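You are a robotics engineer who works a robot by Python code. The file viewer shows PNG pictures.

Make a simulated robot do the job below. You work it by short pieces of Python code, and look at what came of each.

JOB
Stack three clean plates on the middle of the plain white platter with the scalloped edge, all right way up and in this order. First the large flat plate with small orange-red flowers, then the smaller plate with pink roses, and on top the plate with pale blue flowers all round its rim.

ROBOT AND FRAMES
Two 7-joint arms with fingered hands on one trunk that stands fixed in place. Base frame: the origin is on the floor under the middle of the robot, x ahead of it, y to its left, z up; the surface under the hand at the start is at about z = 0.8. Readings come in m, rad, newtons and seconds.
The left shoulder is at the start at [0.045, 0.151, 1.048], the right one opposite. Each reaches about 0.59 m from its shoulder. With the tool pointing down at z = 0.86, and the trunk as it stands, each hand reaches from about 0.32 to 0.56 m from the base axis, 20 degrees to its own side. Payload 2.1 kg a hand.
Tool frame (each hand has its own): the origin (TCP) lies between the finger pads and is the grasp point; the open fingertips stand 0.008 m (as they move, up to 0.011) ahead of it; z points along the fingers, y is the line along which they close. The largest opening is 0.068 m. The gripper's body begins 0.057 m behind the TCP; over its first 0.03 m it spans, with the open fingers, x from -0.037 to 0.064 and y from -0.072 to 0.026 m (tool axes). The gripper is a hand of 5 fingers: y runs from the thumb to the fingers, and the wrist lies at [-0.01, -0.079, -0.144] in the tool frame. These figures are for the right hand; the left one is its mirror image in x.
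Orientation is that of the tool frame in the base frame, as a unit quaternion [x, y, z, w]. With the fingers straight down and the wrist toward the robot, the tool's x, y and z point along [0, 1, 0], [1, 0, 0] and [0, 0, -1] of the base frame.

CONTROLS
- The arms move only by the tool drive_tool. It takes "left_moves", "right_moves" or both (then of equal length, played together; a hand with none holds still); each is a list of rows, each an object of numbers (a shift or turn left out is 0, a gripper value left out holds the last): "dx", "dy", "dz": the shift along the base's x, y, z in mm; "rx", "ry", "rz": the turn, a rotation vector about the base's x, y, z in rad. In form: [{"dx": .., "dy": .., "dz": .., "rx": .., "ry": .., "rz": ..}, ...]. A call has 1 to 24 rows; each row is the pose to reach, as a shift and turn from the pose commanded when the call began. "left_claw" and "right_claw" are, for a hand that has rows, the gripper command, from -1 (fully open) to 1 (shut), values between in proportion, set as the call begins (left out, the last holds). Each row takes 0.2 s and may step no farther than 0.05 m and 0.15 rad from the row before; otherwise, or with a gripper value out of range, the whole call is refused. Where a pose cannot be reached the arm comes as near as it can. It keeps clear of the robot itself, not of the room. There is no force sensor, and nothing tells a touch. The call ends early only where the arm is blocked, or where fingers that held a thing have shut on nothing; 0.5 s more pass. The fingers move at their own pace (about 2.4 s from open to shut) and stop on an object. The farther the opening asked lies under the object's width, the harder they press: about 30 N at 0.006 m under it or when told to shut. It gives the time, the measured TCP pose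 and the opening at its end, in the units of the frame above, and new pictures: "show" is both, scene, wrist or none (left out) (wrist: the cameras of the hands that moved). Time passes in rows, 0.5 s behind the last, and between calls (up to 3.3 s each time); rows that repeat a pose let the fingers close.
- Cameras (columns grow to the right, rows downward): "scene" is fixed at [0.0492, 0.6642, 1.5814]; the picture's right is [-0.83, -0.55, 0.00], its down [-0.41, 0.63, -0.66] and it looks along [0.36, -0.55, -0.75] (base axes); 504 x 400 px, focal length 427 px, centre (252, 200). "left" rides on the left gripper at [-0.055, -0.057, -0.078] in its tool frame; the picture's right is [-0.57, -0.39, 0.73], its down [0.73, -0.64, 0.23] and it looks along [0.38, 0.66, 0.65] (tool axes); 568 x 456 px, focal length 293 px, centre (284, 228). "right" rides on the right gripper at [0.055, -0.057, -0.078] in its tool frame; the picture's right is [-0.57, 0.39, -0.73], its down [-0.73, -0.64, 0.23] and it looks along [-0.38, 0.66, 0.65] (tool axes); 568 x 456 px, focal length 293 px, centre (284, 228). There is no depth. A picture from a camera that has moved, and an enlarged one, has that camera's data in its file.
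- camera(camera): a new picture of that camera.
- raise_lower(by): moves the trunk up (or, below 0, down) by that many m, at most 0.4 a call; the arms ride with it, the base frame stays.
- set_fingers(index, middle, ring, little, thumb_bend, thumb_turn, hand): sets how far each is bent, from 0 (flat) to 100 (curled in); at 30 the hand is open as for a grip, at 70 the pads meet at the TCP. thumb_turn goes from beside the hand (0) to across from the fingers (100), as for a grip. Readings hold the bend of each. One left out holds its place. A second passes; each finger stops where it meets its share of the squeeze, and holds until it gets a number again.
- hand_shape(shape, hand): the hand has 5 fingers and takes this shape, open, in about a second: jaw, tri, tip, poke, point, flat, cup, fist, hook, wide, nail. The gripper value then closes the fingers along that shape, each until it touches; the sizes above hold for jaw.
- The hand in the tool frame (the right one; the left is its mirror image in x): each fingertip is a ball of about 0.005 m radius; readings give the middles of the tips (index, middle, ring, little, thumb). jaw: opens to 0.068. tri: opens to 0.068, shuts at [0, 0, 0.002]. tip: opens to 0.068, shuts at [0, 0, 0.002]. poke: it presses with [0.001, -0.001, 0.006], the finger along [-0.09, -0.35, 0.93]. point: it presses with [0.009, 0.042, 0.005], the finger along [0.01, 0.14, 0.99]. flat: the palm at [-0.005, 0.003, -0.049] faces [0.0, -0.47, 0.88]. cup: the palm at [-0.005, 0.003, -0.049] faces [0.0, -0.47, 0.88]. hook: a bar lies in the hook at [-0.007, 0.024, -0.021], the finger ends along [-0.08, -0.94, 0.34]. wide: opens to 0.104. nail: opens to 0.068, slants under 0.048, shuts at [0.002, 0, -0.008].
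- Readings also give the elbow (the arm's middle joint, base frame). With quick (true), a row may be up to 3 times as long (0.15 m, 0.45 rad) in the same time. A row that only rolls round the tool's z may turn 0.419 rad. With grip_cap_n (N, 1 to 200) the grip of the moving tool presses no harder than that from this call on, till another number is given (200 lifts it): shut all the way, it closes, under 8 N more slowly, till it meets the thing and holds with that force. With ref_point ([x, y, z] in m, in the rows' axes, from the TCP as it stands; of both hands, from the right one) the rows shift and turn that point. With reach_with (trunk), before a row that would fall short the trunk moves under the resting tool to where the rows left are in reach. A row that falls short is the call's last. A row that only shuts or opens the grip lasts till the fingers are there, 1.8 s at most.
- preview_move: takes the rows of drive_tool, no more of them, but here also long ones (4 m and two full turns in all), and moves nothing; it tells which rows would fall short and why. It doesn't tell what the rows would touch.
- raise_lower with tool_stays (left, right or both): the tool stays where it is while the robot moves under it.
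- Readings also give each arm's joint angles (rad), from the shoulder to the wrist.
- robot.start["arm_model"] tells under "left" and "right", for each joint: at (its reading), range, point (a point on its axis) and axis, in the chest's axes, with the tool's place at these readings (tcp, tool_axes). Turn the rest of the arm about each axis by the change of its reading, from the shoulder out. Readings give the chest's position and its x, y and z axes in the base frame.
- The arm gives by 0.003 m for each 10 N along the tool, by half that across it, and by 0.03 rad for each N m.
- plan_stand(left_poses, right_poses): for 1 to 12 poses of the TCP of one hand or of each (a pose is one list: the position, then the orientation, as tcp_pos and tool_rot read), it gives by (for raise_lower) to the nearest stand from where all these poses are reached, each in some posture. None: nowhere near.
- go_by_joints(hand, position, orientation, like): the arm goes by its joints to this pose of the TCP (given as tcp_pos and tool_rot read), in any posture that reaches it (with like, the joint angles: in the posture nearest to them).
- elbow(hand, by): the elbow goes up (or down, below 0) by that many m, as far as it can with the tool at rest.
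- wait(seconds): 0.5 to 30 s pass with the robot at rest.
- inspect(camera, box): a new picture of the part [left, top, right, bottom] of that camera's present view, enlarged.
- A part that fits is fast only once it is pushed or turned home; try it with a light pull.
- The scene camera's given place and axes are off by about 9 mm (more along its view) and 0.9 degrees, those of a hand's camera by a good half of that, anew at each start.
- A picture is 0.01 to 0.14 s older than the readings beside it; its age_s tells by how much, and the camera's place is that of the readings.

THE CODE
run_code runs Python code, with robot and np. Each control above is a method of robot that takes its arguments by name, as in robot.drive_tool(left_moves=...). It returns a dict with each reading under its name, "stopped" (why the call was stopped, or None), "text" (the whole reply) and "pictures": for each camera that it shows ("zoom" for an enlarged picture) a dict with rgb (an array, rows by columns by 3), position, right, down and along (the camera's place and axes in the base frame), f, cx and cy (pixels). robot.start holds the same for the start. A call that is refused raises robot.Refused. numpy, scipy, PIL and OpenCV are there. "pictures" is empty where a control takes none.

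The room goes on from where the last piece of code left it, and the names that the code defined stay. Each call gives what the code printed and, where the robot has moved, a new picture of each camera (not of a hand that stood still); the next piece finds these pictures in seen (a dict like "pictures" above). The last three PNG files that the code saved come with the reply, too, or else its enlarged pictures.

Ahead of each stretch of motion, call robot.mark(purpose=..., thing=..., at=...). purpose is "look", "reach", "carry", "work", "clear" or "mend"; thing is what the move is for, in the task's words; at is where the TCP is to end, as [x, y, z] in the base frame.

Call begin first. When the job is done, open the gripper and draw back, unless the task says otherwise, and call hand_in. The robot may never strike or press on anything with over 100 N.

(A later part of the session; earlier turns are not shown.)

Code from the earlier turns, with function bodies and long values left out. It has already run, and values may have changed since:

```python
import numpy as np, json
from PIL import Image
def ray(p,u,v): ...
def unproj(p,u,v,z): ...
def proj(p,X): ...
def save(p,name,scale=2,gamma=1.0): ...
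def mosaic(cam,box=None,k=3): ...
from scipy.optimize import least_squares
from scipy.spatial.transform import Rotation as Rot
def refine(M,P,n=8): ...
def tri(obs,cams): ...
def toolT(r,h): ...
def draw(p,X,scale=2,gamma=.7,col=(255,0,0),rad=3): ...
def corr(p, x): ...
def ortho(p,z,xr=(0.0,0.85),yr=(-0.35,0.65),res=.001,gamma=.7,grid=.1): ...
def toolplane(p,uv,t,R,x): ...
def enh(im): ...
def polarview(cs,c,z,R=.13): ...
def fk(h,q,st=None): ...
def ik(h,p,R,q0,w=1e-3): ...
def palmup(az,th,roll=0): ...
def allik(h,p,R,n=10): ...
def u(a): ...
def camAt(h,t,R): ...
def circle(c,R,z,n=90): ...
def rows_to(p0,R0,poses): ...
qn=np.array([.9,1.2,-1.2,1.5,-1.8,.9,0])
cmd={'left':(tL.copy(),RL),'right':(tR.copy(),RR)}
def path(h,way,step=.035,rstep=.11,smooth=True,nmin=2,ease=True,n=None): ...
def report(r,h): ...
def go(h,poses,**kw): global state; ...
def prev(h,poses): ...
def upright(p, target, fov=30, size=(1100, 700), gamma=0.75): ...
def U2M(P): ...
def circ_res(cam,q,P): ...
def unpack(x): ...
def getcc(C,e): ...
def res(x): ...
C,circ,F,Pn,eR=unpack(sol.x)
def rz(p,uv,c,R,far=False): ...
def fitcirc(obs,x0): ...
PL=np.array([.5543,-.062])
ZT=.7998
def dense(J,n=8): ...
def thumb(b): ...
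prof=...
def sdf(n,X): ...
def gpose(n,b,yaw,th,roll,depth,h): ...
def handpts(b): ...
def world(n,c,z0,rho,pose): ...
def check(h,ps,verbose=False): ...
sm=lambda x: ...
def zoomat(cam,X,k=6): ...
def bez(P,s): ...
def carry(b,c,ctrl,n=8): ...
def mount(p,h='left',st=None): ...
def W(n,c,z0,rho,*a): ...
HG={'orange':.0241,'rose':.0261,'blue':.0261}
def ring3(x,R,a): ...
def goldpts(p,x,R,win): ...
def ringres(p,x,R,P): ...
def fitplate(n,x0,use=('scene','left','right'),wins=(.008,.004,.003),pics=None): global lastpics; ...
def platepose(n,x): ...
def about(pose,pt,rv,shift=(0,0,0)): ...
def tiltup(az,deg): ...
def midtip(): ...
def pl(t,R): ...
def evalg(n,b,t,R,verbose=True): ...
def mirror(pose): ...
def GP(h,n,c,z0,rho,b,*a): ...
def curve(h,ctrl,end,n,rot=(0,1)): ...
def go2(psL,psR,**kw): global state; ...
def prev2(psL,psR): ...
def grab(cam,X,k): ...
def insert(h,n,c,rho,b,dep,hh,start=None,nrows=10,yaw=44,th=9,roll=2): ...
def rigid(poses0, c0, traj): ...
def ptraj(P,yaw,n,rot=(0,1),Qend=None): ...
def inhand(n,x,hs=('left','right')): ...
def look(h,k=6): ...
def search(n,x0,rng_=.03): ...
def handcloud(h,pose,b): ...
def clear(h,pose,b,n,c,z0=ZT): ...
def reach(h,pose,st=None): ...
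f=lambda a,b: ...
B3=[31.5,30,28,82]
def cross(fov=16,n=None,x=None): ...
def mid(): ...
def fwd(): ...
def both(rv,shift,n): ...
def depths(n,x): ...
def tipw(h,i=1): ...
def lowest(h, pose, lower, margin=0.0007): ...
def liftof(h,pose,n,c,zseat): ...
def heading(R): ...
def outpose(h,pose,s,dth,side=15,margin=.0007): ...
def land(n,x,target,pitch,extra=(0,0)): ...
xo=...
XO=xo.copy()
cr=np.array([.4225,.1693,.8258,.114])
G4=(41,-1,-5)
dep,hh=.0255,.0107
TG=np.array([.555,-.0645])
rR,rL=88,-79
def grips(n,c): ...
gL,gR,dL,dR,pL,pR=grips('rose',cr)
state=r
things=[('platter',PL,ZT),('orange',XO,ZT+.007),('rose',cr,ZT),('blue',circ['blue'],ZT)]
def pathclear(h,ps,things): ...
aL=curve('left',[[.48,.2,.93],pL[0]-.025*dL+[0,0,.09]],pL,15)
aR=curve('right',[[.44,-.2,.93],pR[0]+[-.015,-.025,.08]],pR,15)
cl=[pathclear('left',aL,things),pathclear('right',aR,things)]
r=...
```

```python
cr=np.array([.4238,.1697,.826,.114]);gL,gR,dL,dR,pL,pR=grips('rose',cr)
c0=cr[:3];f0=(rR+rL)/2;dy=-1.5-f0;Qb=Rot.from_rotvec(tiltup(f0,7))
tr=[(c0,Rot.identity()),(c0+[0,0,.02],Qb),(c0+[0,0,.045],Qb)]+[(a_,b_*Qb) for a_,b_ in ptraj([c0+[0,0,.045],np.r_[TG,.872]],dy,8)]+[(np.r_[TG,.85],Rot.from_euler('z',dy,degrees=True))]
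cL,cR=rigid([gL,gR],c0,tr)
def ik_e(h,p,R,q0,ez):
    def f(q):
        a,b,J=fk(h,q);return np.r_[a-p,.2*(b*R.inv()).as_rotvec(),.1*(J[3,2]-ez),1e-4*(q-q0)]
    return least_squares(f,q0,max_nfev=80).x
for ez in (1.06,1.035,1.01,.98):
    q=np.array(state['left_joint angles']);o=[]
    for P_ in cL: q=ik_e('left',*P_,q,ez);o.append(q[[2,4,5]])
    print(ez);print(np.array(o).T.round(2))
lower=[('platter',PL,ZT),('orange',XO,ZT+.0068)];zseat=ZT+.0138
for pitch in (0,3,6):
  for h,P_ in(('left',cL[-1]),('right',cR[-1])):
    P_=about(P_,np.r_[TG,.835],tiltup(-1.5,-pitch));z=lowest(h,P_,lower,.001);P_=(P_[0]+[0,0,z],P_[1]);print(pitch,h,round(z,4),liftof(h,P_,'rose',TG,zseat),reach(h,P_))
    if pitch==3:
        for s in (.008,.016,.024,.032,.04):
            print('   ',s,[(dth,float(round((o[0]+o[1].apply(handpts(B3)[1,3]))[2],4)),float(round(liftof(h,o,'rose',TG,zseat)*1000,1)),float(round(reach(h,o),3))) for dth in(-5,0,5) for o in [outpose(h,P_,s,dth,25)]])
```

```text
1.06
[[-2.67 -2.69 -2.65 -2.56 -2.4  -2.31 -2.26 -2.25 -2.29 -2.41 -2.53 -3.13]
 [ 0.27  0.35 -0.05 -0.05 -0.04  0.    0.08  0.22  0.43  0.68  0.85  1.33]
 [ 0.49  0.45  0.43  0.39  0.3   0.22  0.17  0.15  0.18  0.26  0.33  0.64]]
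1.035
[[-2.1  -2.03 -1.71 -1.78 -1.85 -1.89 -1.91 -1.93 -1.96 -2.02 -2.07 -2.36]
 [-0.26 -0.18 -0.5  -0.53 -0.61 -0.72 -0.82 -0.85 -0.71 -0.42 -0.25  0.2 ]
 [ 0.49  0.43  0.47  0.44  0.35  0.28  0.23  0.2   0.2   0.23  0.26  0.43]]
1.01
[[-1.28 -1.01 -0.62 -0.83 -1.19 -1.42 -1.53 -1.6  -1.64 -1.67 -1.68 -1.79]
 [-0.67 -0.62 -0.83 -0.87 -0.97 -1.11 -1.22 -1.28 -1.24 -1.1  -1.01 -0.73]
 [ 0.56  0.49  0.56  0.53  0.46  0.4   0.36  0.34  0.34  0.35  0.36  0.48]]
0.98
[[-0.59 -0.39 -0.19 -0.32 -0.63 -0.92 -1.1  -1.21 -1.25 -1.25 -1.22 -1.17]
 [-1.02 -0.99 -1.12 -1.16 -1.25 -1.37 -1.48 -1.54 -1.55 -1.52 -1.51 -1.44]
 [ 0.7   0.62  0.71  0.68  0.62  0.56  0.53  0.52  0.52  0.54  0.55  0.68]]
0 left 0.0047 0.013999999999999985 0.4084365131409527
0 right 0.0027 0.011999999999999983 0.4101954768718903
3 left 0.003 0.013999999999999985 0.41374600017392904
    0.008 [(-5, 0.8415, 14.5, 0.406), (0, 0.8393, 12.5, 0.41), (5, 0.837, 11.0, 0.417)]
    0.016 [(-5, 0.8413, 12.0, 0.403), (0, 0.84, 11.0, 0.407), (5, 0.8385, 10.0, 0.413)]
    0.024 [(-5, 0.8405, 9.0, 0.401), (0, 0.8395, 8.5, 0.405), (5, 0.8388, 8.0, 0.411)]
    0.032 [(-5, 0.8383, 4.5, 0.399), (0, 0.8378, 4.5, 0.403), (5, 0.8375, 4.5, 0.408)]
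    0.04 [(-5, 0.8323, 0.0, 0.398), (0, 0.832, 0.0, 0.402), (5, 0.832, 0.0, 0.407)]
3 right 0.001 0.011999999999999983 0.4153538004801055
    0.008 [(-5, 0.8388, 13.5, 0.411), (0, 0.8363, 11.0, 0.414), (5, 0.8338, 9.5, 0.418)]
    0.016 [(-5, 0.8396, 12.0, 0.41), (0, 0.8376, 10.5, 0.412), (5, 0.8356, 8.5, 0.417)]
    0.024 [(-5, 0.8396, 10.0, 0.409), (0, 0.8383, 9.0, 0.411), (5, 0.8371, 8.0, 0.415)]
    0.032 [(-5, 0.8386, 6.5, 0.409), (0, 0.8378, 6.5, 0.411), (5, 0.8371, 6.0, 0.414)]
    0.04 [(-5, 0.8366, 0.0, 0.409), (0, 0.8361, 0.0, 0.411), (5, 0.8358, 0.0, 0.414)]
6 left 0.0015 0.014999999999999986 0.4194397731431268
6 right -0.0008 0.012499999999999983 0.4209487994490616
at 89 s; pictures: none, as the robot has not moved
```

```python
def pick(n,c,name,ztop):
    gL,gR,dL,dR,pL,pR=grips(n,c)
    psR=path('right',[(gR[0]-.02*dR+[0,0,.001],gR[1]),gR],n=8);psL=path('left',[(gL[0]-.02*dL+[0,0,.001],gL[1]),gL],n=8)
    robot.mark(purpose='reach',thing=name,at=gR[0].tolist())
    r=go2(psL,psR)
    x=fitplate(n,np.r_[c[:3],0,0],wins=(.006,.003));d_=depths(n,x);inhand(n,x)
    if r['stopped'] or min(d_[:2])<22 or d_[2]>15: return x,False
    robot.mark(purpose='carry',thing=name,at=[TG[0]-.012,TG[1]-.098,ztop+.005])
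    pp=both(tiltup(fwd(),7),[0,0,.02],6)
    if not prev2(*pp): return x,False
    r=go2(*pp)
    x=fitplate(n,x+[-.001,0,.018,0,0],wins=(.012,.006,.003));d_=depths(n,x);inhand(n,x)
    if r['stopped'] or min(d_[:2])<20 or d_[2]>16 or np.hypot(*x[3:])>.07: return x,False
    return x,True
xr,ok=pick('rose',cr,'smaller plate with pink roses',.872)
def carry2(n,x,target,zend,things,nrows=17):
    c0=x[:3].copy();dy=-1.5-fwd();e=np.r_[target,zend]
    tr=ptraj([c0,np.r_[c0[:2],zend+.02],np.r_[c0[:2]*.8+e[:2]*.2,zend+.02],e],dy,nrows)
    cL,cR=rigid([cmd['left'],cmd['right']],c0,tr);check('left',cL)
    cl=min(pathclear('left',cL,things).min(),pathclear('right',cR,things).min())
    a=np.linspace(0,2*np.pi,40);body=np.vstack([np.c_[r_*np.cos(a),r_*np.sin(a),np.full(40,z_-HG[n])] for r_,z_ in prof[n][1:5]])
    pc=min(sdf(T[0],body+c_-np.r_[T[1][:2],T[2]]).min() for c_,Q in tr for T in things);print('clear hands',cl,'plate',pc)
    if cl<.01 or pc<.008 or not prev2(cL,cR): return x,False
    r=go2(cL,cR)
    x=fitplate(n,np.r_[e,0,.02],wins=(.012,.006,.003));depths(n,x);inhand(n,x);return x,True
if ok: xr,ok=carry2('rose',xr,TG+[-.006,0],.870,lower)
cross()
```

```text
t 91.0 stopped None tcp [0.4088 0.2663 0.848 ] err mm [-1.6 -0.9 -1. ] rot err [-0.002 -0.001 -0.001]
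 q [1.672, 1.339, -2.122, 1.527, -0.257, 0.457, -1.497] elbow [0.1151, 0.3573, 1.0345] chest [0.0309, 0.0008, 1.0516]
 bend [29.0, 30.0, 28.0, 60.0, 36.0, 98.0] w 0.0589 tips [[-2.9, 39.4, 0.3], [6.9, 39.0, 3.1], [18.3, 41.1, -0.9], [28.0, 14.8, -7.8], [0.2, -35.0, 1.7]]
t 91.0 stopped None tcp [0.4241 0.0727 0.8486] err mm [-1.7  1.4 -0.4] rot err [-0.004  0.002 -0.006]
 q [1.211, 0.407, -1.496, 1.653, -2.524, 0.646, 0.747] elbow [0.2327, -0.2161, 0.9559] chest [0.0309, 0.0008, 1.0516]
 bend [32.0, 30.0, 27.0, 60.0, 36.0, 98.0] w 0.0567 tips [[3.7, 36.6, 2.2], [-8.0, 39.0, 2.9], [-18.0, 42.3, 0.2], [-27.8, 14.9, -7.9], [0.1, -34.3, 2.2]]
rose rim centre [0.4237 0.1697 0.826 ] tilt 0.3 deg, down toward az 149 foot low z 0.7996 {'scene': (62, np.float64(0.24)), 'left': (22, np.float64(0.34)), 'right': (24, np.float64(0.35))}
  mid-tip depth L,R, chord offset [26.2 26.9 11.7]
left depth [17.7 26.2 29.8 26.9 15.4] gap [ 4.1  0.7  0.8 10.4 53.4] u [ 5.  13.8 19.1] v [ -2.7  -7.7 -18.6]
right depth [18.9 27.4 31.4 27.6 16.3] gap [ 1.2  0.3  1.  10.5 52.9] u [ 5.4 14.3 19.8] v [ -1.4  -9.2 -18.3]
every row is in reach
t 92.7 stopped None tcp [0.4058 0.265  0.869 ] err mm [ 0.1 -1.9 -0.2] rot err [-0.001  0.001 -0.   ]
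 q [1.635, 1.421, -2.037, 1.628, -0.211, 0.389, -1.628] elbow [0.0979, 0.3638, 1.0333] chest [0.0308, 0.0017, 1.0501]
 bend [31.0, 31.0, 28.0, 60.0, 36.0, 98.0] w 0.0585 tips [[-4.2, 39.0, 1.1], [8.0, 37.8, 2.7], [19.9, 40.1, 1.3], [28.1, 14.3, -5.9], [0.3, -34.8, 2.0]]
t 92.7 stopped None tcp [0.4203 0.0718 0.869 ] err mm [-0.8  0.9 -0.2] rot err [-0.001  0.005 -0.006]
 q [1.187, 0.443, -1.461, 1.759, -2.697, 0.682, 0.81] elbow [0.2286, -0.2219, 0.9526] chest [0.0308, 0.0017, 1.0501]
 bend [28.0, 29.0, 26.0, 58.0, 36.0, 98.0] w 0.0594 tips [[4.4, 39.7, 0.7], [-8.0, 40.2, 2.4], [-17.2, 43.7, -4.1], [-29.0, 15.8, -8.7], [0.1, -34.3, 2.2]]
rose rim centre [0.4231 0.1676 0.8423] tilt 3.4 deg, down toward az 172 foot low z 0.8125 {'scene': (61, np.float64(0.21)), 'left': (8, np.float64(1.13)), 'right': (23, np.float64(0.64))}
  mid-tip depth L,R, chord offset [25.4 28.6 10.4]
left depth [16.3 25.7 31.9 28.  15.3] gap [-1.9 -6.  -5.7 15.5 59.3] u [ 3.8 13.2 20.4] v [  3.5  -4.4 -14. ]
right depth [19.2 28.9 29.3 28.4 16.7] gap [ 0.4 -2.3  0.9 12.1 56.7] u [ 5.3 15.  16.9] v [  2.6  -5.3 -16.4]
max step [0.0217 0.0078]
clear hands 0.016 plate 0.017363553734686513
every row is in reach
t 99.6 stopped None tcp [0.5429 0.0337 0.896 ] err mm [ 0.8 -2.3 -0.9] rot err [0.003 0.001 0.001]
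 q [1.693, 0.417, -2.054, 1.075, -0.469, 0.194, -0.93] elbow [0.255, 0.2184, 1.0397] chest [0.0324, -0.0009, 1.0505]
 bend [34.0, 28.0, 25.0, 66.0, 36.0, 98.0] w 0.0585 tips [[-5.3, 39.1, -2.0], [9.4, 41.5, 0.7], [24.5, 44.1, -2.9], [26.7, 9.5, -7.9], [-0.5, -35.1, 2.1]]
t 99.6 stopped None tcp [ 0.5366 -0.1607  0.8964] err mm [-0.3 -0.2 -0.5] rot err [ 0.004 -0.001 -0.003]
 q [1.325, 0.763, -1.318, 1.061, -1.059, 0.579, -0.88] elbow [0.2096, -0.2811, 0.9901] chest [0.0324, -0.0009, 1.0505]
 bend [30.0, 30.0, 27.0, 64.0, 36.0, 98.0] w 0.058 tips [[4.3, 38.4, 2.1], [-6.7, 38.2, 1.1], [-18.1, 41.1, -0.2], [-24.3, 10.6, -7.3], [0.1, -34.3, 2.2]]
rose rim centre [ 0.5528 -0.0629  0.8668] tilt 3.8 deg, down toward az 1 foot low z 0.8366 {'scene': (34, np.float64(0.36)), 'left': (24, np.float64(0.37)), 'right': (23, np.float64(0.11))}
  mid-tip depth L,R, chord offset [27.3 25.5 12. ]
left depth [15.4 27.2 32.7 25.1 15.2] gap [-2.2 -2.6 -1.2 16.6 59.5] u [ 3.5 14.7 21.3] v [ 10.8   1.  -12.8]
right depth [17.2 23.7 29.6 22.6 12.8] gap [-3.6 -4.9 -3.  15.  57.9] u [ 7.9 13.7 19.8] v [12.4  3.  -6.6]
at 100 s; pictures: scene, right, left, c.png, x.png, y.png
```

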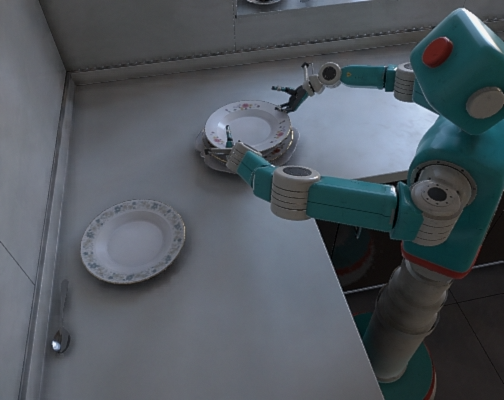

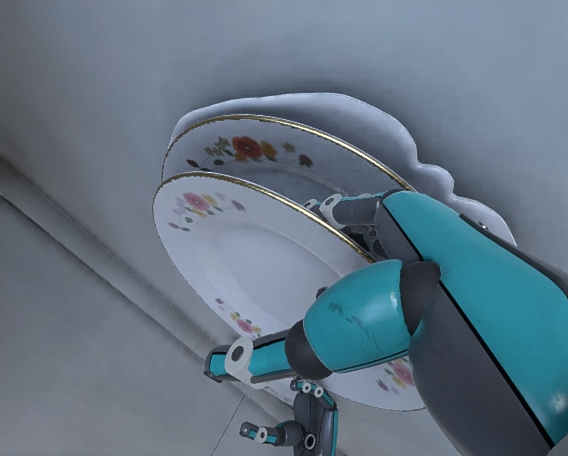

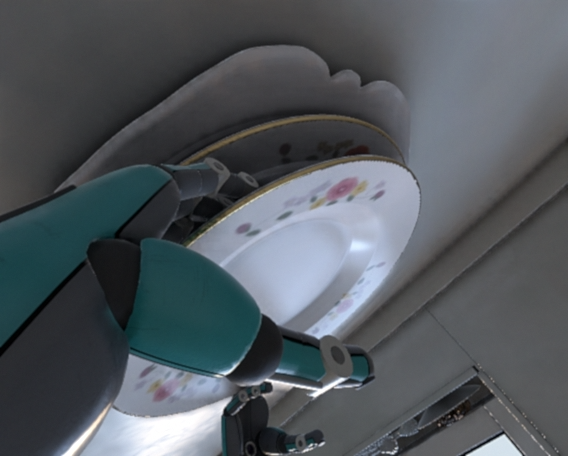

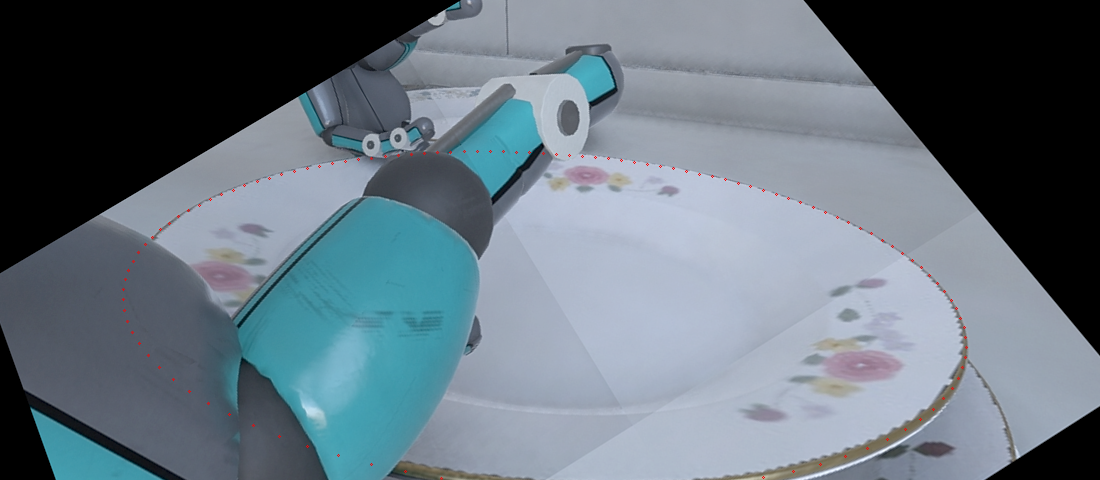

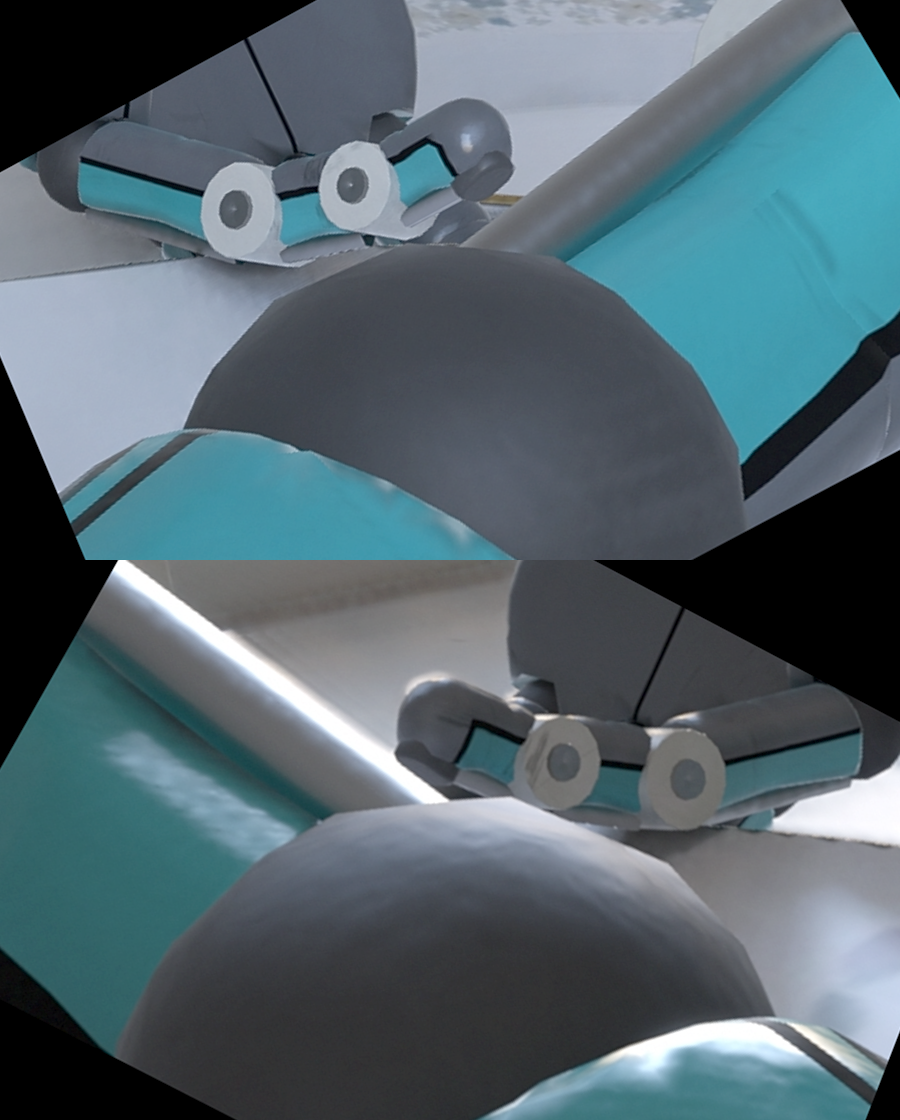

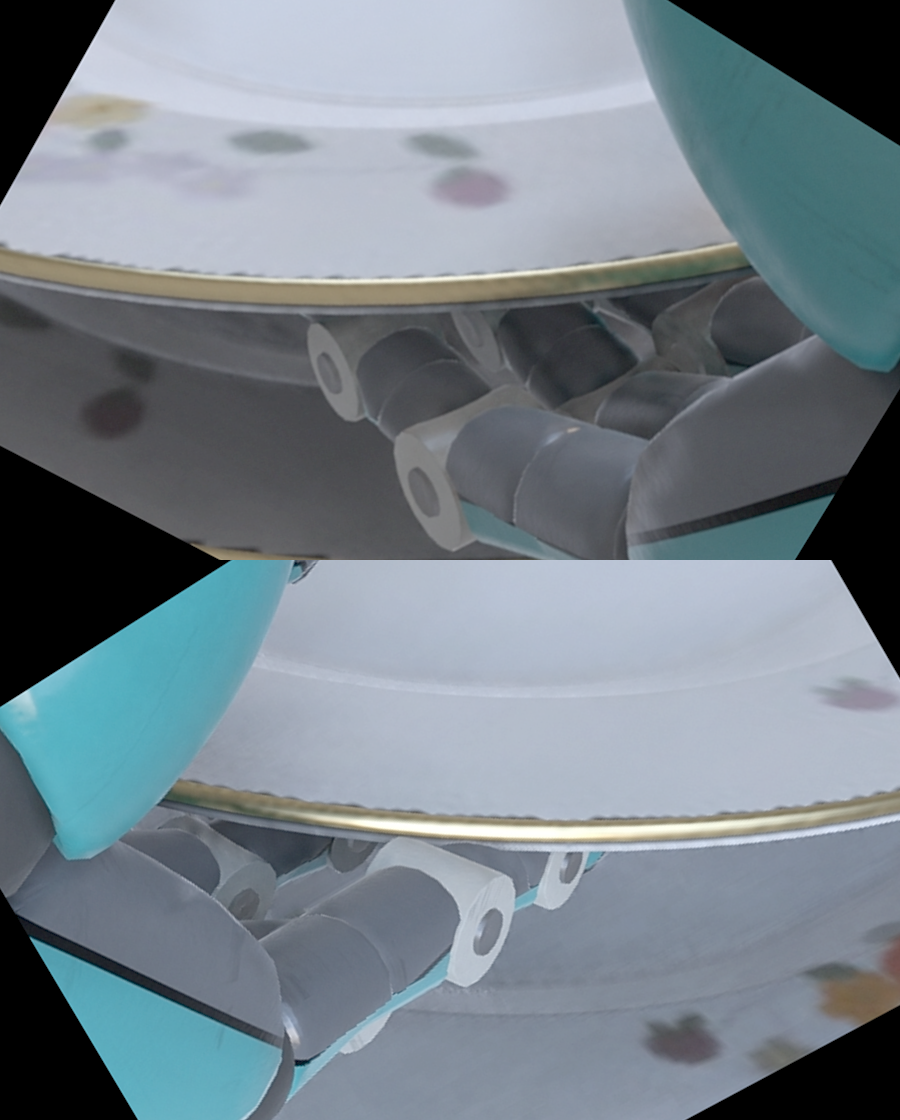

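```python
def putdown(n,x,target,name,pitch=7,extra=(.0015,.001),mg=(.0025,.002)):
    P2=land(n,x,target,pitch,extra)
    pp=[path(h,[P2[h]],n=7) for h in('left','right')]
    ww=[]
    for h,m_ in zip(('left','right'),mg):
        w=[outpose(h,P2[h],s,d,25,m_) for s,d in((.005,3),(.013,6),(.021,8),(.028,8),(.033,8),(.038,8),(.044,8),(.052,8))]
        p_,R_=w[-1];dv=np.r_[-u(heading(R_)+(20 if h=='right' else -20)),0]
        w+=[(p_+dv*.006+[0,0,.005],R_),(p_+dv*.010+[0,0,.014],R_),(p_+dv*.013+[0,0,.024],R_)]
        print(h,[float(round((o[0]+o[1].apply(handpts(B3)[1,3]))[2],4)) for o in w],max(reach(h,o) for o in w))
        ww.append(w)
    if not prev2(pp[0]+ww[0],pp[1]+ww[1]): return False
    robot.mark(purpose='carry',thing=name,at=P2['right'][0].tolist())
    r=go2(*pp)
    if r['stopped']: return False
    robot.mark(purpose='clear',thing=name,at=ww[1][-1][0].tolist())
    r=go2(*ww);return True
if putdown('rose',xr,np.array([.551,-.0655]),'smaller plate with pink roses'):
    xr=search('rose',np.r_[TG,.840,0,0],.02);xr=fitplate('rose',xr,wins=(.003,.002));print('off middle',xr[:2]-PL,xr[:2]-XO[:2])
```

```text
{'left': np.float64(-0.018500000000000058), 'right': np.float64(-0.02025000000000006)}
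left [0.8405, 0.8405, 0.8407, 0.84, 0.8397, 0.837, 0.8352, 0.8352, 0.8402, 0.8492, 0.8592] 0.40106384888897284
right [0.8377, 0.8377, 0.8388, 0.839, 0.8383, 0.838, 0.8343, 0.8318, 0.8368, 0.8458, 0.8558] 0.4037173549853517
every row is in reach
t 101.7 stopped None tcp [0.5465 0.0308 0.8798] err mm [ 1.5 -2.4  0.1] rot err [ 0.003 -0.005  0.007]
 q [1.667, 0.337, -2.072, 0.918, -0.442, 0.337, -0.869] elbow [0.2582, 0.2026, 1.0304] chest [0.0325, -0.001, 1.0505]
 bend [33.0, 27.0, 23.0, 66.0, 36.0, 98.0] w 0.0589 tips [[-5.3, 39.1, -2.0], [6.3, 42.3, 1.9], [22.1, 45.0, -3.0], [26.7, 9.9, -8.1], [-0.5, -35.1, 2.1]]
t 101.7 stopped None tcp [ 0.5395 -0.1622  0.8766] err mm [-0.4  1.1 -0.8] rot err [-0.     0.002 -0.001]
 q [1.347, 0.682, -1.333, 0.894, -1.04, 0.71, -0.874] elbow [0.2207, -0.2687, 0.9927] chest [0.0325, -0.001, 1.0505]
 bend [31.0, 30.0, 28.0, 63.0, 36.0, 98.0] w 0.0565 tips [[5.0, 37.1, 2.5], [-7.9, 38.5, 3.0], [-18.1, 41.1, -0.2], [-24.8, 12.0, -6.4], [0.1, -34.3, 2.2]]
t 105.1 stopped None tcp [0.5245 0.0886 0.898 ] err mm [-0.1 -1.1  0.2] rot err [-0.006 -0.002  0.005]
 q [1.909, 0.508, -2.309, 1.152, -0.379, 0.426, -0.817] elbow [0.244, 0.2389, 1.0726] chest [0.0313, -0.0004, 1.0496]
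 bend [34.0, 30.0, 28.0, 66.0, 36.0, 98.0] w 0.0583 tips [[-5.2, 37.7, -1.8], [6.9, 38.5, 3.0], [17.8, 40.8, -0.4], [26.7, 9.9, -8.1], [-0.5, -35.1, 2.1]]
t 105.1 stopped None tcp [ 0.5166 -0.2196  0.8962] err mm [ 0.1 -1.   0.6] rot err [ 0.002  0.001 -0.001]
 q [1.45, 0.841, -1.379, 0.944, -1.082, 0.913, -0.815] elbow [0.2059, -0.2976, 1.0137] chest [0.0313, -0.0004, 1.0496]
 bend [35.0, 30.0, 28.0, 62.0, 36.0, 98.0] w 0.0522 tips [[4.8, 33.1, 4.2], [-6.2, 39.2, 3.2], [-18.1, 41.1, -0.2], [-24.7, 13.5, -7.1], [0.1, -34.3, 2.2]]
rose rim centre [ 0.5541 -0.051   0.8422] tilt 1.4 deg, down toward az -73 foot low z 0.8146 {'scene': (40, np.float64(0.35)), 'left': (26, np.float64(0.26)), 'right': (26, np.float64(0.09))}
off middle [-0.0002  0.011 ] [-0.0038  0.0174]
at 105 s; pictures: scene, right, left, a.png, b.png, c.png
```

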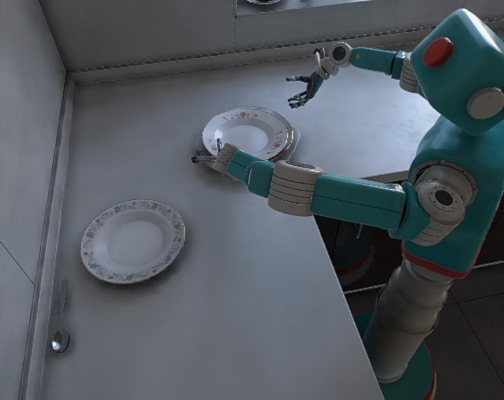

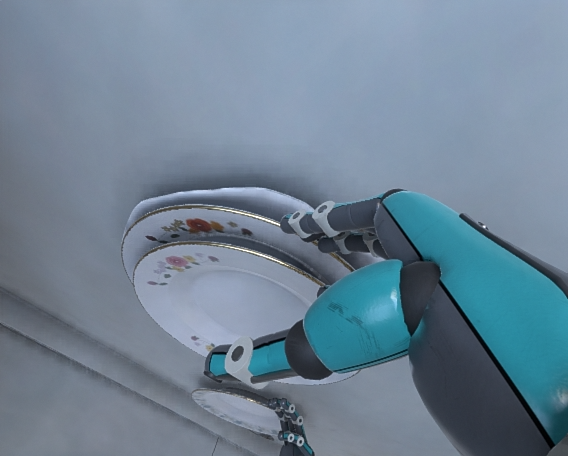

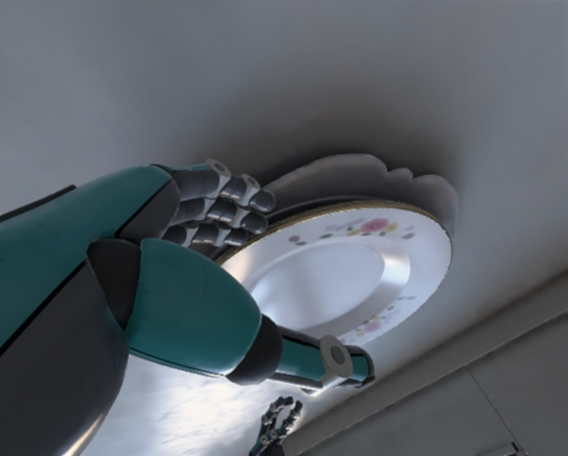

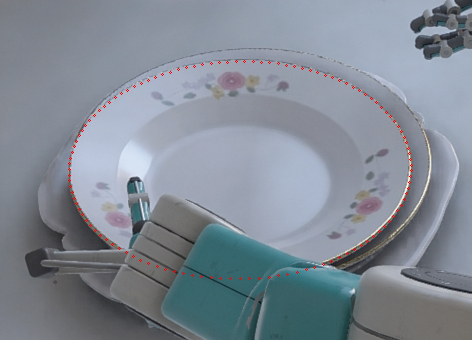

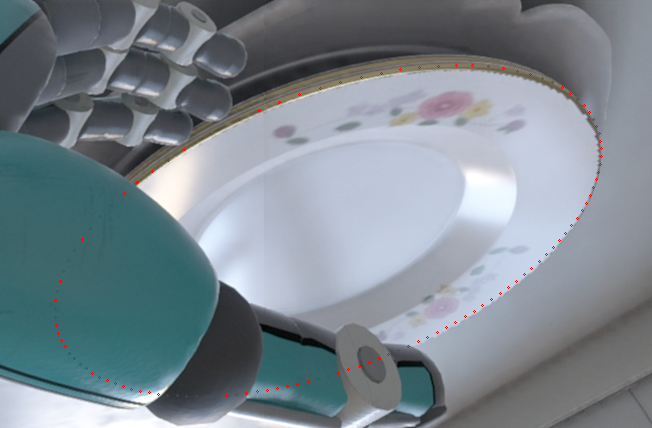

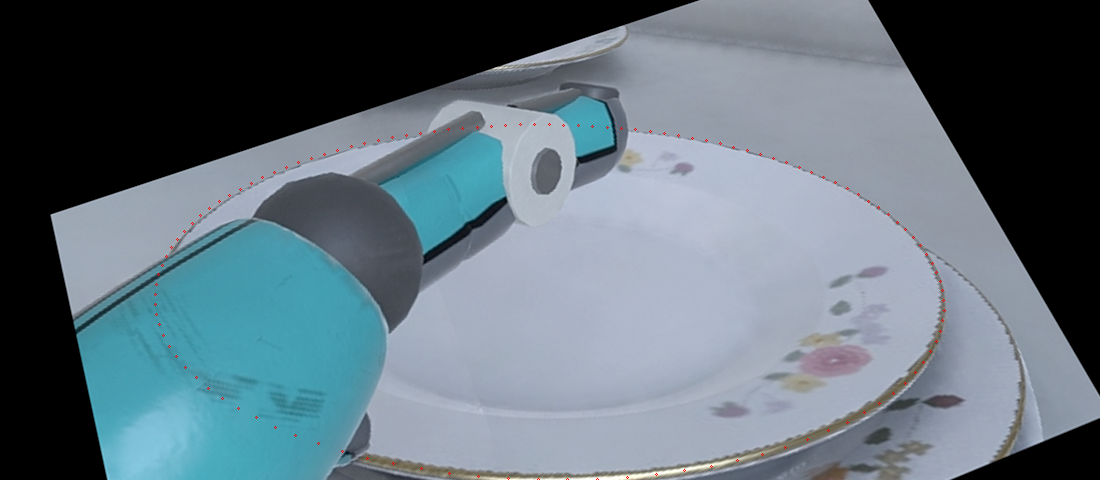

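```python
xo=fitplate('orange',XO,wins=(.003,.002),use=('scene','right'));print(xo[:2]-XO[:2])
tgt=np.array([.556,-.0655]);dv=tgt-xr[:2];L_=np.linalg.norm(dv);dv/=L_;rho_=np.degrees(np.arctan2(dv[1],dv[0]));print(L_,rho_)
Rp=palmup(rho_+32,10,-2)
def pushpose(gap,z):
    # gap: distance of the ring tip's surface from the present edge
    m=np.r_[xr[:2]-dv*(.1148+.005+gap),z];return m-Rp.apply(handpts(B3)[2,3]),Rp
for g_,z_ in((.006,.845),(0,.8435),(-L_-.002,.841)):
    P_=pushpose(g_,z_);T=P_[0]+P_[1].apply(handpts(B3)[:,3]);print(reach('left',P_),clear('left',P_,B3,'orange',XO,ZT+.0068),T[:,2],np.hypot(*(T[:,:2]-xr[:2]).T))
print(tipw('left',2))
```

```text
orange rim centre [ 0.5579 -0.0684  0.8311] tilt 0.4 deg, down toward az -33 foot low z 0.8065 {'scene': (37, np.float64(0.39)), 'right': (26, np.float64(0.11))}
[-0.0001 -0.    ]
0.014608914053005543 -82.69852754518584
0.42821460687887825 0.020042641793493063 [0.8476 0.8455 0.845  0.8724] [0.1371 0.1295 0.1258 0.1237]
0.42880130903513897 0.014236841510424479 [0.8461 0.844  0.8435 0.8709] [0.1312 0.1235 0.1198 0.1177]
0.43064996178350184 0.003939417583917512 [0.8436 0.8415 0.841  0.8684] [0.1148 0.107  0.1032 0.1012]
[0.5062 0.0776 0.8592]
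at 105 s; pictures: a.png, b.png, c.png
```

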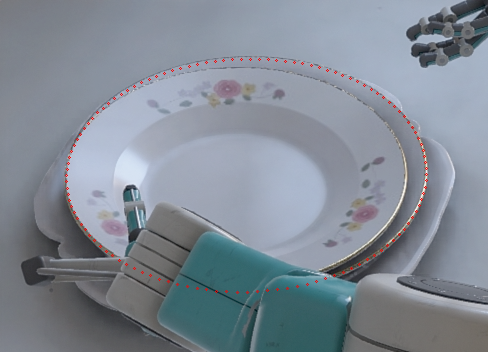

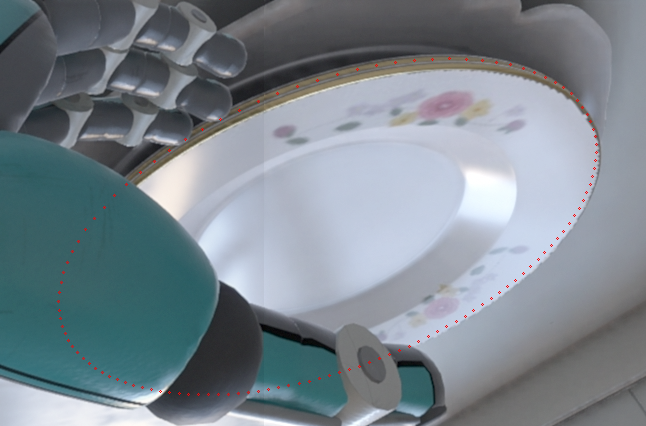

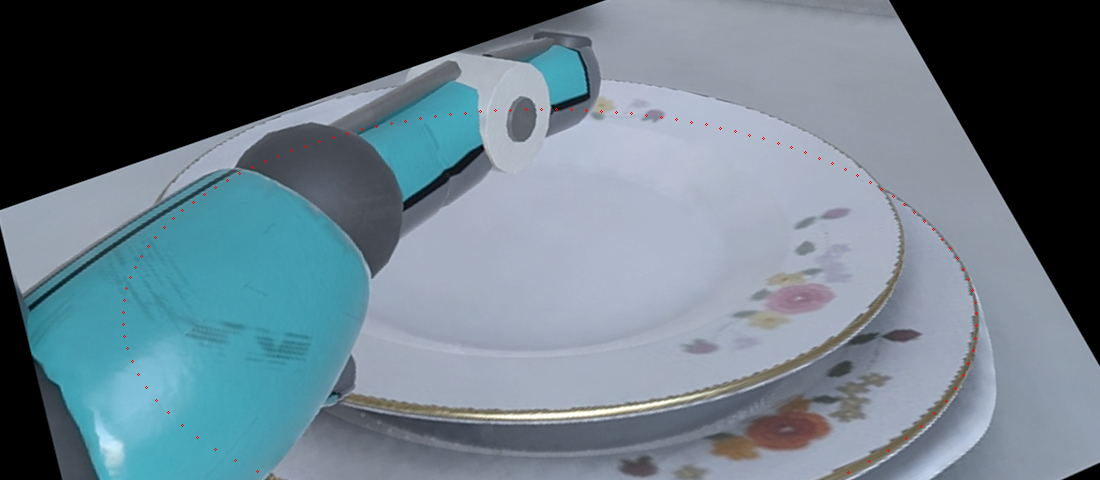

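```python
print(handpts(B3).round(4))
for c_n,f_n in zip(('scene','left','right'),'abc'):
    p=robot.camera(camera=c_n)['pictures'][c_n]
    Image.fromarray(p['rgb']).resize((p['rgb'].shape[1]*2,p['rgb'].shape[0]*2),Image.LANCZOS).save(f_n+'.png')
print(cmd, heading(cmd['left'][1]),heading(cmd['right'][1]))
print(state['text'] if 'text' in state else state)
```

```text
[[[-0.006   0.02   -0.05  ]
  [-0.0055  0.0294 -0.0238]
  [-0.0045  0.0342 -0.0078]
  [-0.0044  0.0369  0.002 ]]

 [[ 0.006   0.022  -0.049 ]
  [ 0.007   0.041  -0.026 ]
  [ 0.007   0.042  -0.0083]
  [ 0.007   0.0393  0.003 ]]

 [[ 0.017   0.021  -0.051 ]
  [ 0.018   0.0366 -0.0285]
  [ 0.018   0.0404 -0.0119]
  [ 0.018   0.0407  0.    ]]

 [[ 0.029   0.0145 -0.055 ]
  [ 0.031   0.019  -0.0305]
  [ 0.0295  0.0175 -0.0167]
  [ 0.028   0.0145 -0.0075]]]
{'left': (array([0.5246, 0.0897, 0.8978]), Rotation.from_matrix(array([[-0.6844, -0.1479,  0.714 ],
                            [-0.724 ,  0.0216, -0.6895],
                            [ 0.0865, -0.9888, -0.1219]]))), 'right': (array([ 0.5165, -0.2186,  0.8956]), Rotation.from_matrix(array([[ 0.6455, -0.1488,  0.7491],
                            [-0.7588, -0.0139,  0.6512],
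                            [-0.0865, -0.9888, -0.1219]])))} -44.0 40.99999999999998
time: 105.1
left_tcp_pos: [0.5245, 0.0886, 0.898]
left_tool_rot: [-0.324, 0.673, -0.622, 0.233]
left_grip_width: 0.0583
left_shape: fingers
left_bend: [34.0, 30.0, 28.0, 66.0, 36.0, 98.0]
left_fingertips: [[-0.0052, 0.0377, -0.0018], [0.0069, 0.0385, 0.003], [0.0178, 0.0408, -0.0004], [0.0267, 0.0099, -0.0081], [-0.0005, -0.0351, 0.0021]]
left_joint angles: [1.909, 0.508, -2.309, 1.152, -0.379, 0.426, -0.817]
left_elbow: [0.244, 0.2389, 1.0726]
right_tcp_pos: [0.5166, -0.2196, 0.8962]
right_tool_rot: [0.667, -0.341, 0.248, -0.615]
right_grip_width: 0.0522
right_shape: fingers
right_bend: [35.0, 30.0, 28.0, 62.0, 36.0, 98.0]
right_fingertips: [[0.0048, 0.0331, 0.0042], [-0.0062, 0.0392, 0.0032], [-0.0181, 0.0411, -0.0002], [-0.0247, 0.0135, -0.0071], [0.0001, -0.0343, 0.0022]]
right_joint angles: [1.45, 0.841, -1.379, 0.944, -1.082, 0.913, -0.815]
right_elbow: [0.2059, -0.2976, 1.0137]
left joints allow a turn about the tool's z of: [0.349, -0.524]
right joints allow a turn about the tool's z of: [0.175, -0.698]
trunk travel left (down, up): [-0.289, 0.615]
chest position: [0.0313, -0.0004, 1.0496]
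chest axes: [[0.9929, 0.0001, -0.119], [0.0, 1.0, 0.0005], [0.119, -0.0005, 0.9929]]
at 105 s; pictures: a.png, b.png, c.png
```

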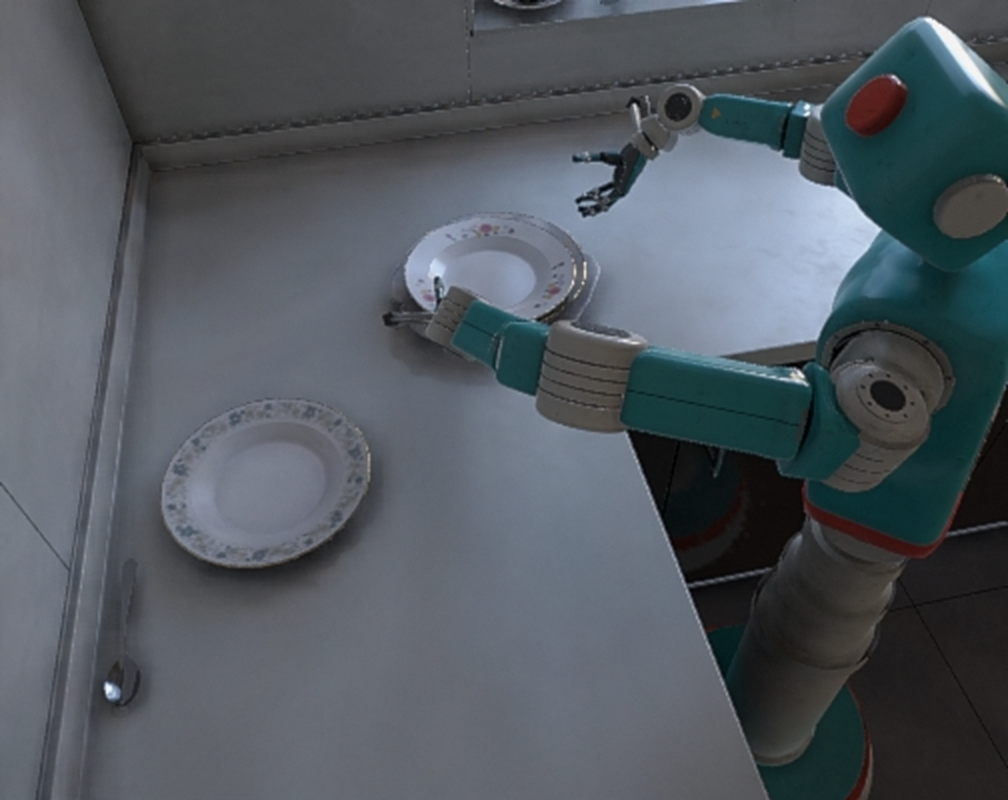

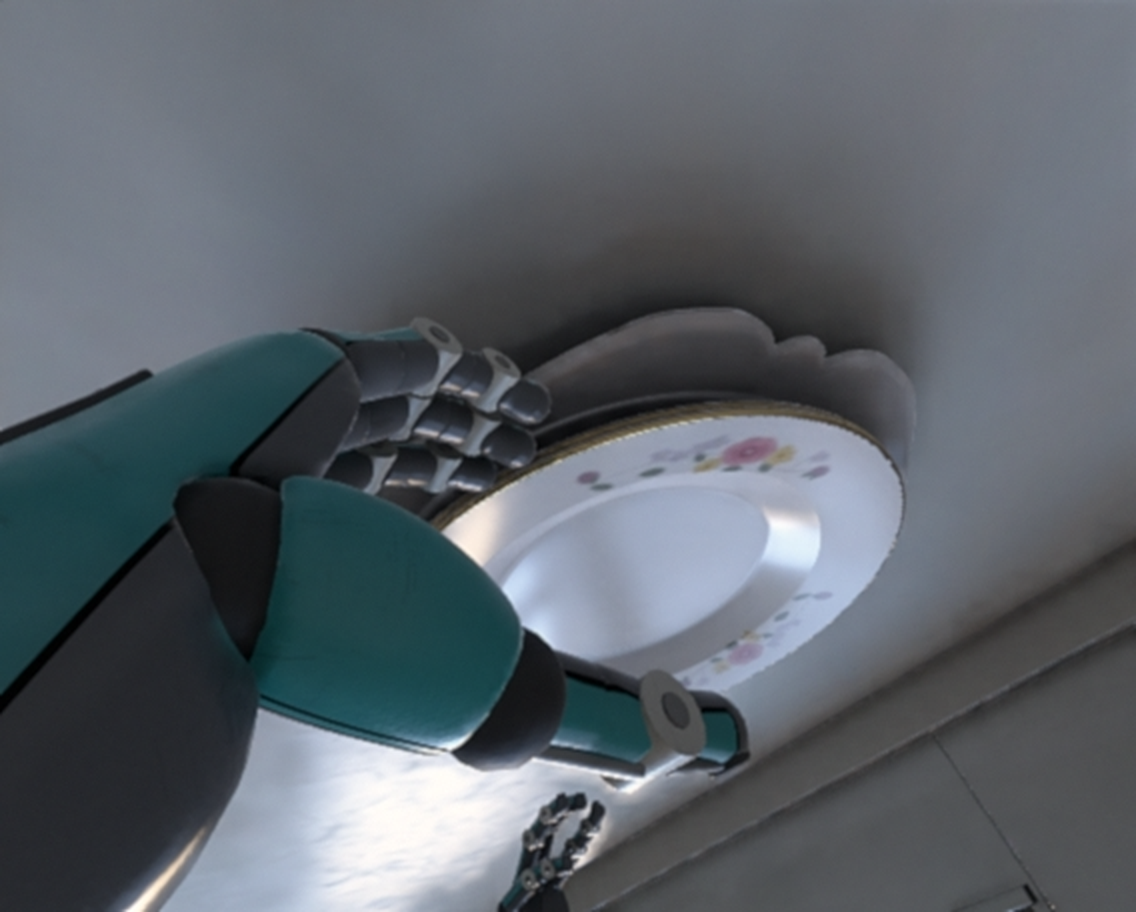

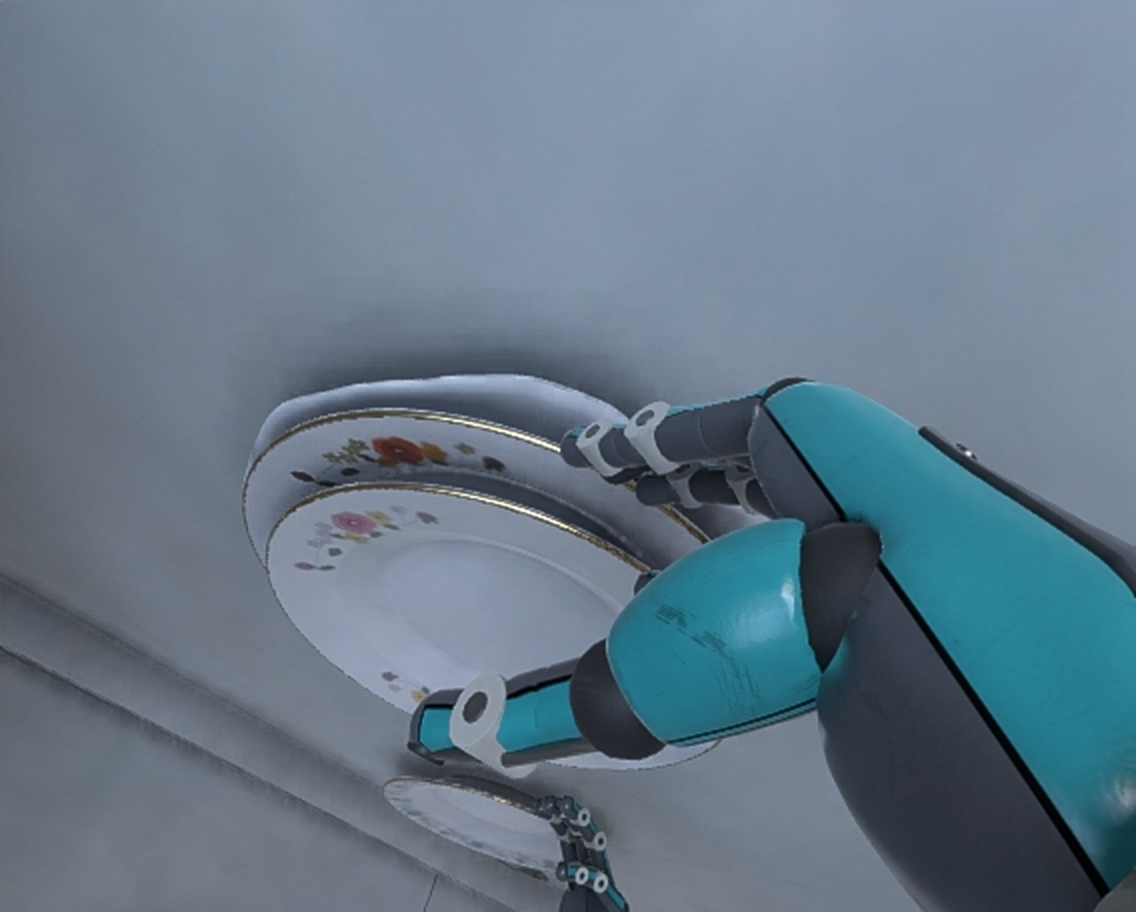

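```python
xr=fitplate('rose',xr,wins=(.003,.002))
tgt=np.array([.556,-.0655]);dv=(tgt-xr[:2]);L_=np.linalg.norm(dv);dv/=L_;rho_=np.degrees(np.arctan2(dv[1],dv[0]));print(L_,rho_)
for hd,pt,ro in((-40,4,-3),(-35,4,-3),(-30,6,-3),(-25,7,-3),(-30,0,-3),(-25,3,-3),(-20,7,-3)):
    Rp=palmup(hd,pt,ro)
    A_=pushpose(.004,.8445);E_=pushpose(-L_-.0015,.8400)
    X,rad=handcloud('left',E_,B3);s_=sdf('rose',X-np.r_[tgt,ZT+.0138])-rad;i=s_.argmin()
    print(hd,pt,ro,'reach',round(reach('left',A_),3),round(reach('left',E_),3),'orange',round(clear('left',E_,B3,'orange',XO,ZT+.0068),4),'platter',round(clear('left',E_,B3,'platter',PL,ZT),4),'rose',s_.min().round(4),i,len(X),X[i].round(4),'az',np.degrees(np.arctan2(*(X[i,:2]-tgt)[::-1])).round(1),'low',(X[:,2]-rad).min().round(4))
```

```text
rose rim centre [ 0.5541 -0.051   0.8422] tilt 1.4 deg, down toward az -72 foot low z 0.8145 {'scene': (40, np.float64(0.32)), 'left': (26, np.float64(0.27)), 'right': (27, np.float64(0.09))}
0.014630476011718112 -82.55669391122545
-40 4 -3 reach 0.402 0.405 orange 0.0029 platter 0.0123 rose -0.0014 71 108 [0.5407 0.0518 0.84  ] az 97.4 low 0.8332
-35 4 -3 reach 0.394 0.397 orange 0.0029 platter 0.0123 rose -0.0014 71 108 [0.5407 0.0518 0.84  ] az 97.4 low 0.8332
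-30 6 -3 reach 0.389 0.393 orange 0.0029 platter 0.0128 rose -0.0014 71 108 [0.5407 0.0518 0.84  ] az 97.4 low 0.8335
-25 7 -3 reach 0.385 0.389 orange 0.0029 platter 0.0129 rose -0.0014 71 108 [0.5407 0.0518 0.84  ] az 97.4 low 0.8336
-30 0 -3 reach 0.38 0.384 orange 0.0029 platter 0.0112 rose -0.0014 71 108 [0.5407 0.0518 0.84  ] az 97.4 low 0.8326
-25 3 -3 reach 0.378 0.382 orange 0.0029 platter 0.0122 rose -0.0014 71 108 [0.5407 0.0518 0.84  ] az 97.4 low 0.8331
-20 7 -3 reach 0.379 0.384 orange 0.0029 platter 0.013 rose -0.0014 71 108 [0.5407 0.0518 0.84  ] az 97.4 low 0.8336
at 105 s; pictures: a.png, b.png, c.png
```

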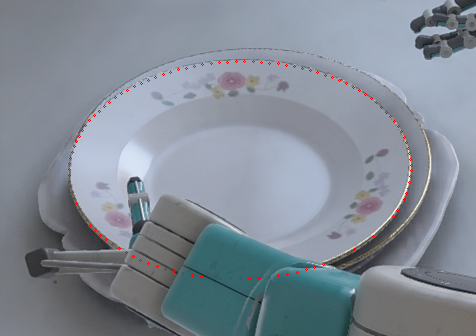

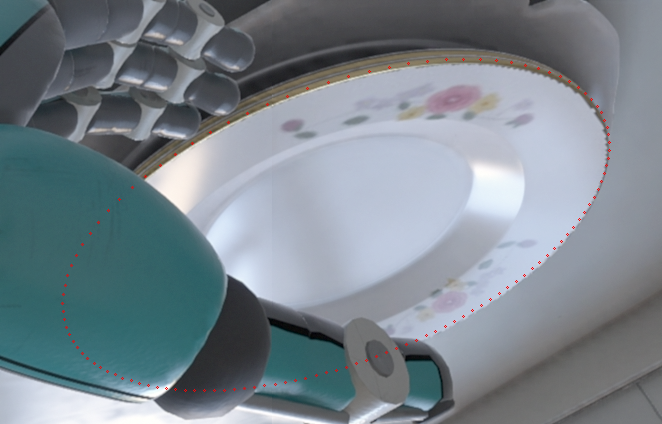

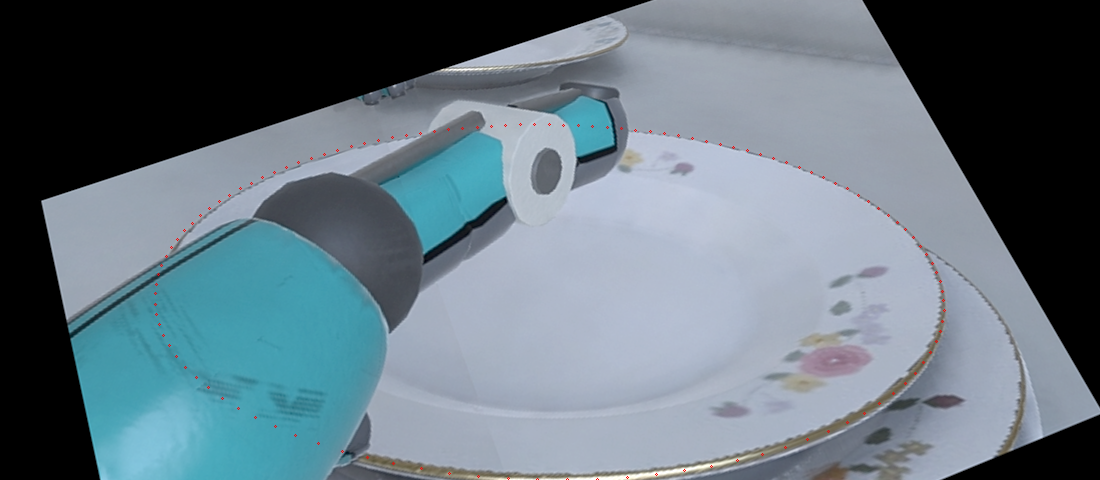

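```python
Rp=palmup(-40,5,-4)
A_=pushpose(.005,.8445);M_=pushpose(-.004,.8415);E_=pushpose(-L_-.0015,.8398)
ps=curve('left',[A_[0]+[-.004,.006,.006]],A_,6)
_c=cmd['left'];cmd['left']=A_;ps+=path('left',[M_,E_],n=7);cmd['left']=_c
check('left',ps)
print(pathclear('left',ps,[('orange',XO,ZT+.0068),('platter',PL,ZT)]),pathclear('left',ps,[('rose',xr,ZT+.0185)]))
if prev('left',ps):
    robot.mark(purpose='mend',thing='smaller plate with pink roses',at=E_[0].tolist())
    r=go('left',ps)
    xr=fitplate('rose',np.r_[tgt,.840,0,0],wins=(.005,.003,.002))
```

```text
max step [0.007  0.0162]
[0.03  0.028 0.025 0.022 0.018 0.015 0.015 0.014 0.01  0.007 0.005 0.003 0.003] [ 0.02   0.017  0.014  0.011  0.007  0.005  0.003  0.    -0.003 -0.006 -0.006 -0.006 -0.007]
every row is in reach
left fingertips at the last pose, as now bent (base frame): [[0.554, 0.069, 0.841], [0.55, 0.057, 0.84], [0.541, 0.05, 0.839], [0.532, 0.049, 0.871], [0.562, 0.063, 0.913]]
t 109.0 stopped None tcp [0.557  0.0635 0.8789] err mm [ 0.3 -2.  -0.1] rot err [-0.003  0.    -0.001]
 q [1.737, 0.312, -2.232, 0.82, -0.356, 0.436, -0.817] elbow [0.2603, 0.1998, 1.0448] chest [0.0316, -0.0005, 1.0496]
 bend [34.0, 30.0, 30.0, 66.0, 36.0, 98.0] w 0.0582 tips [[-5.2, 37.7, -1.8], [6.9, 38.5, 3.0], [19.5, 40.0, -1.0], [26.7, 9.9, -8.1], [-0.5, -35.1, 2.1]]
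rose rim centre [ 0.5558 -0.0666  0.8416] tilt 0.4 deg, down toward az -78 foot low z 0.8150 {'scene': (41, np.float64(0.38)), 'left': (19, np.float64(0.26)), 'right': (28, np.float64(0.07))}
at 109 s; pictures: scene, left, a.png, b.png, c.png
```

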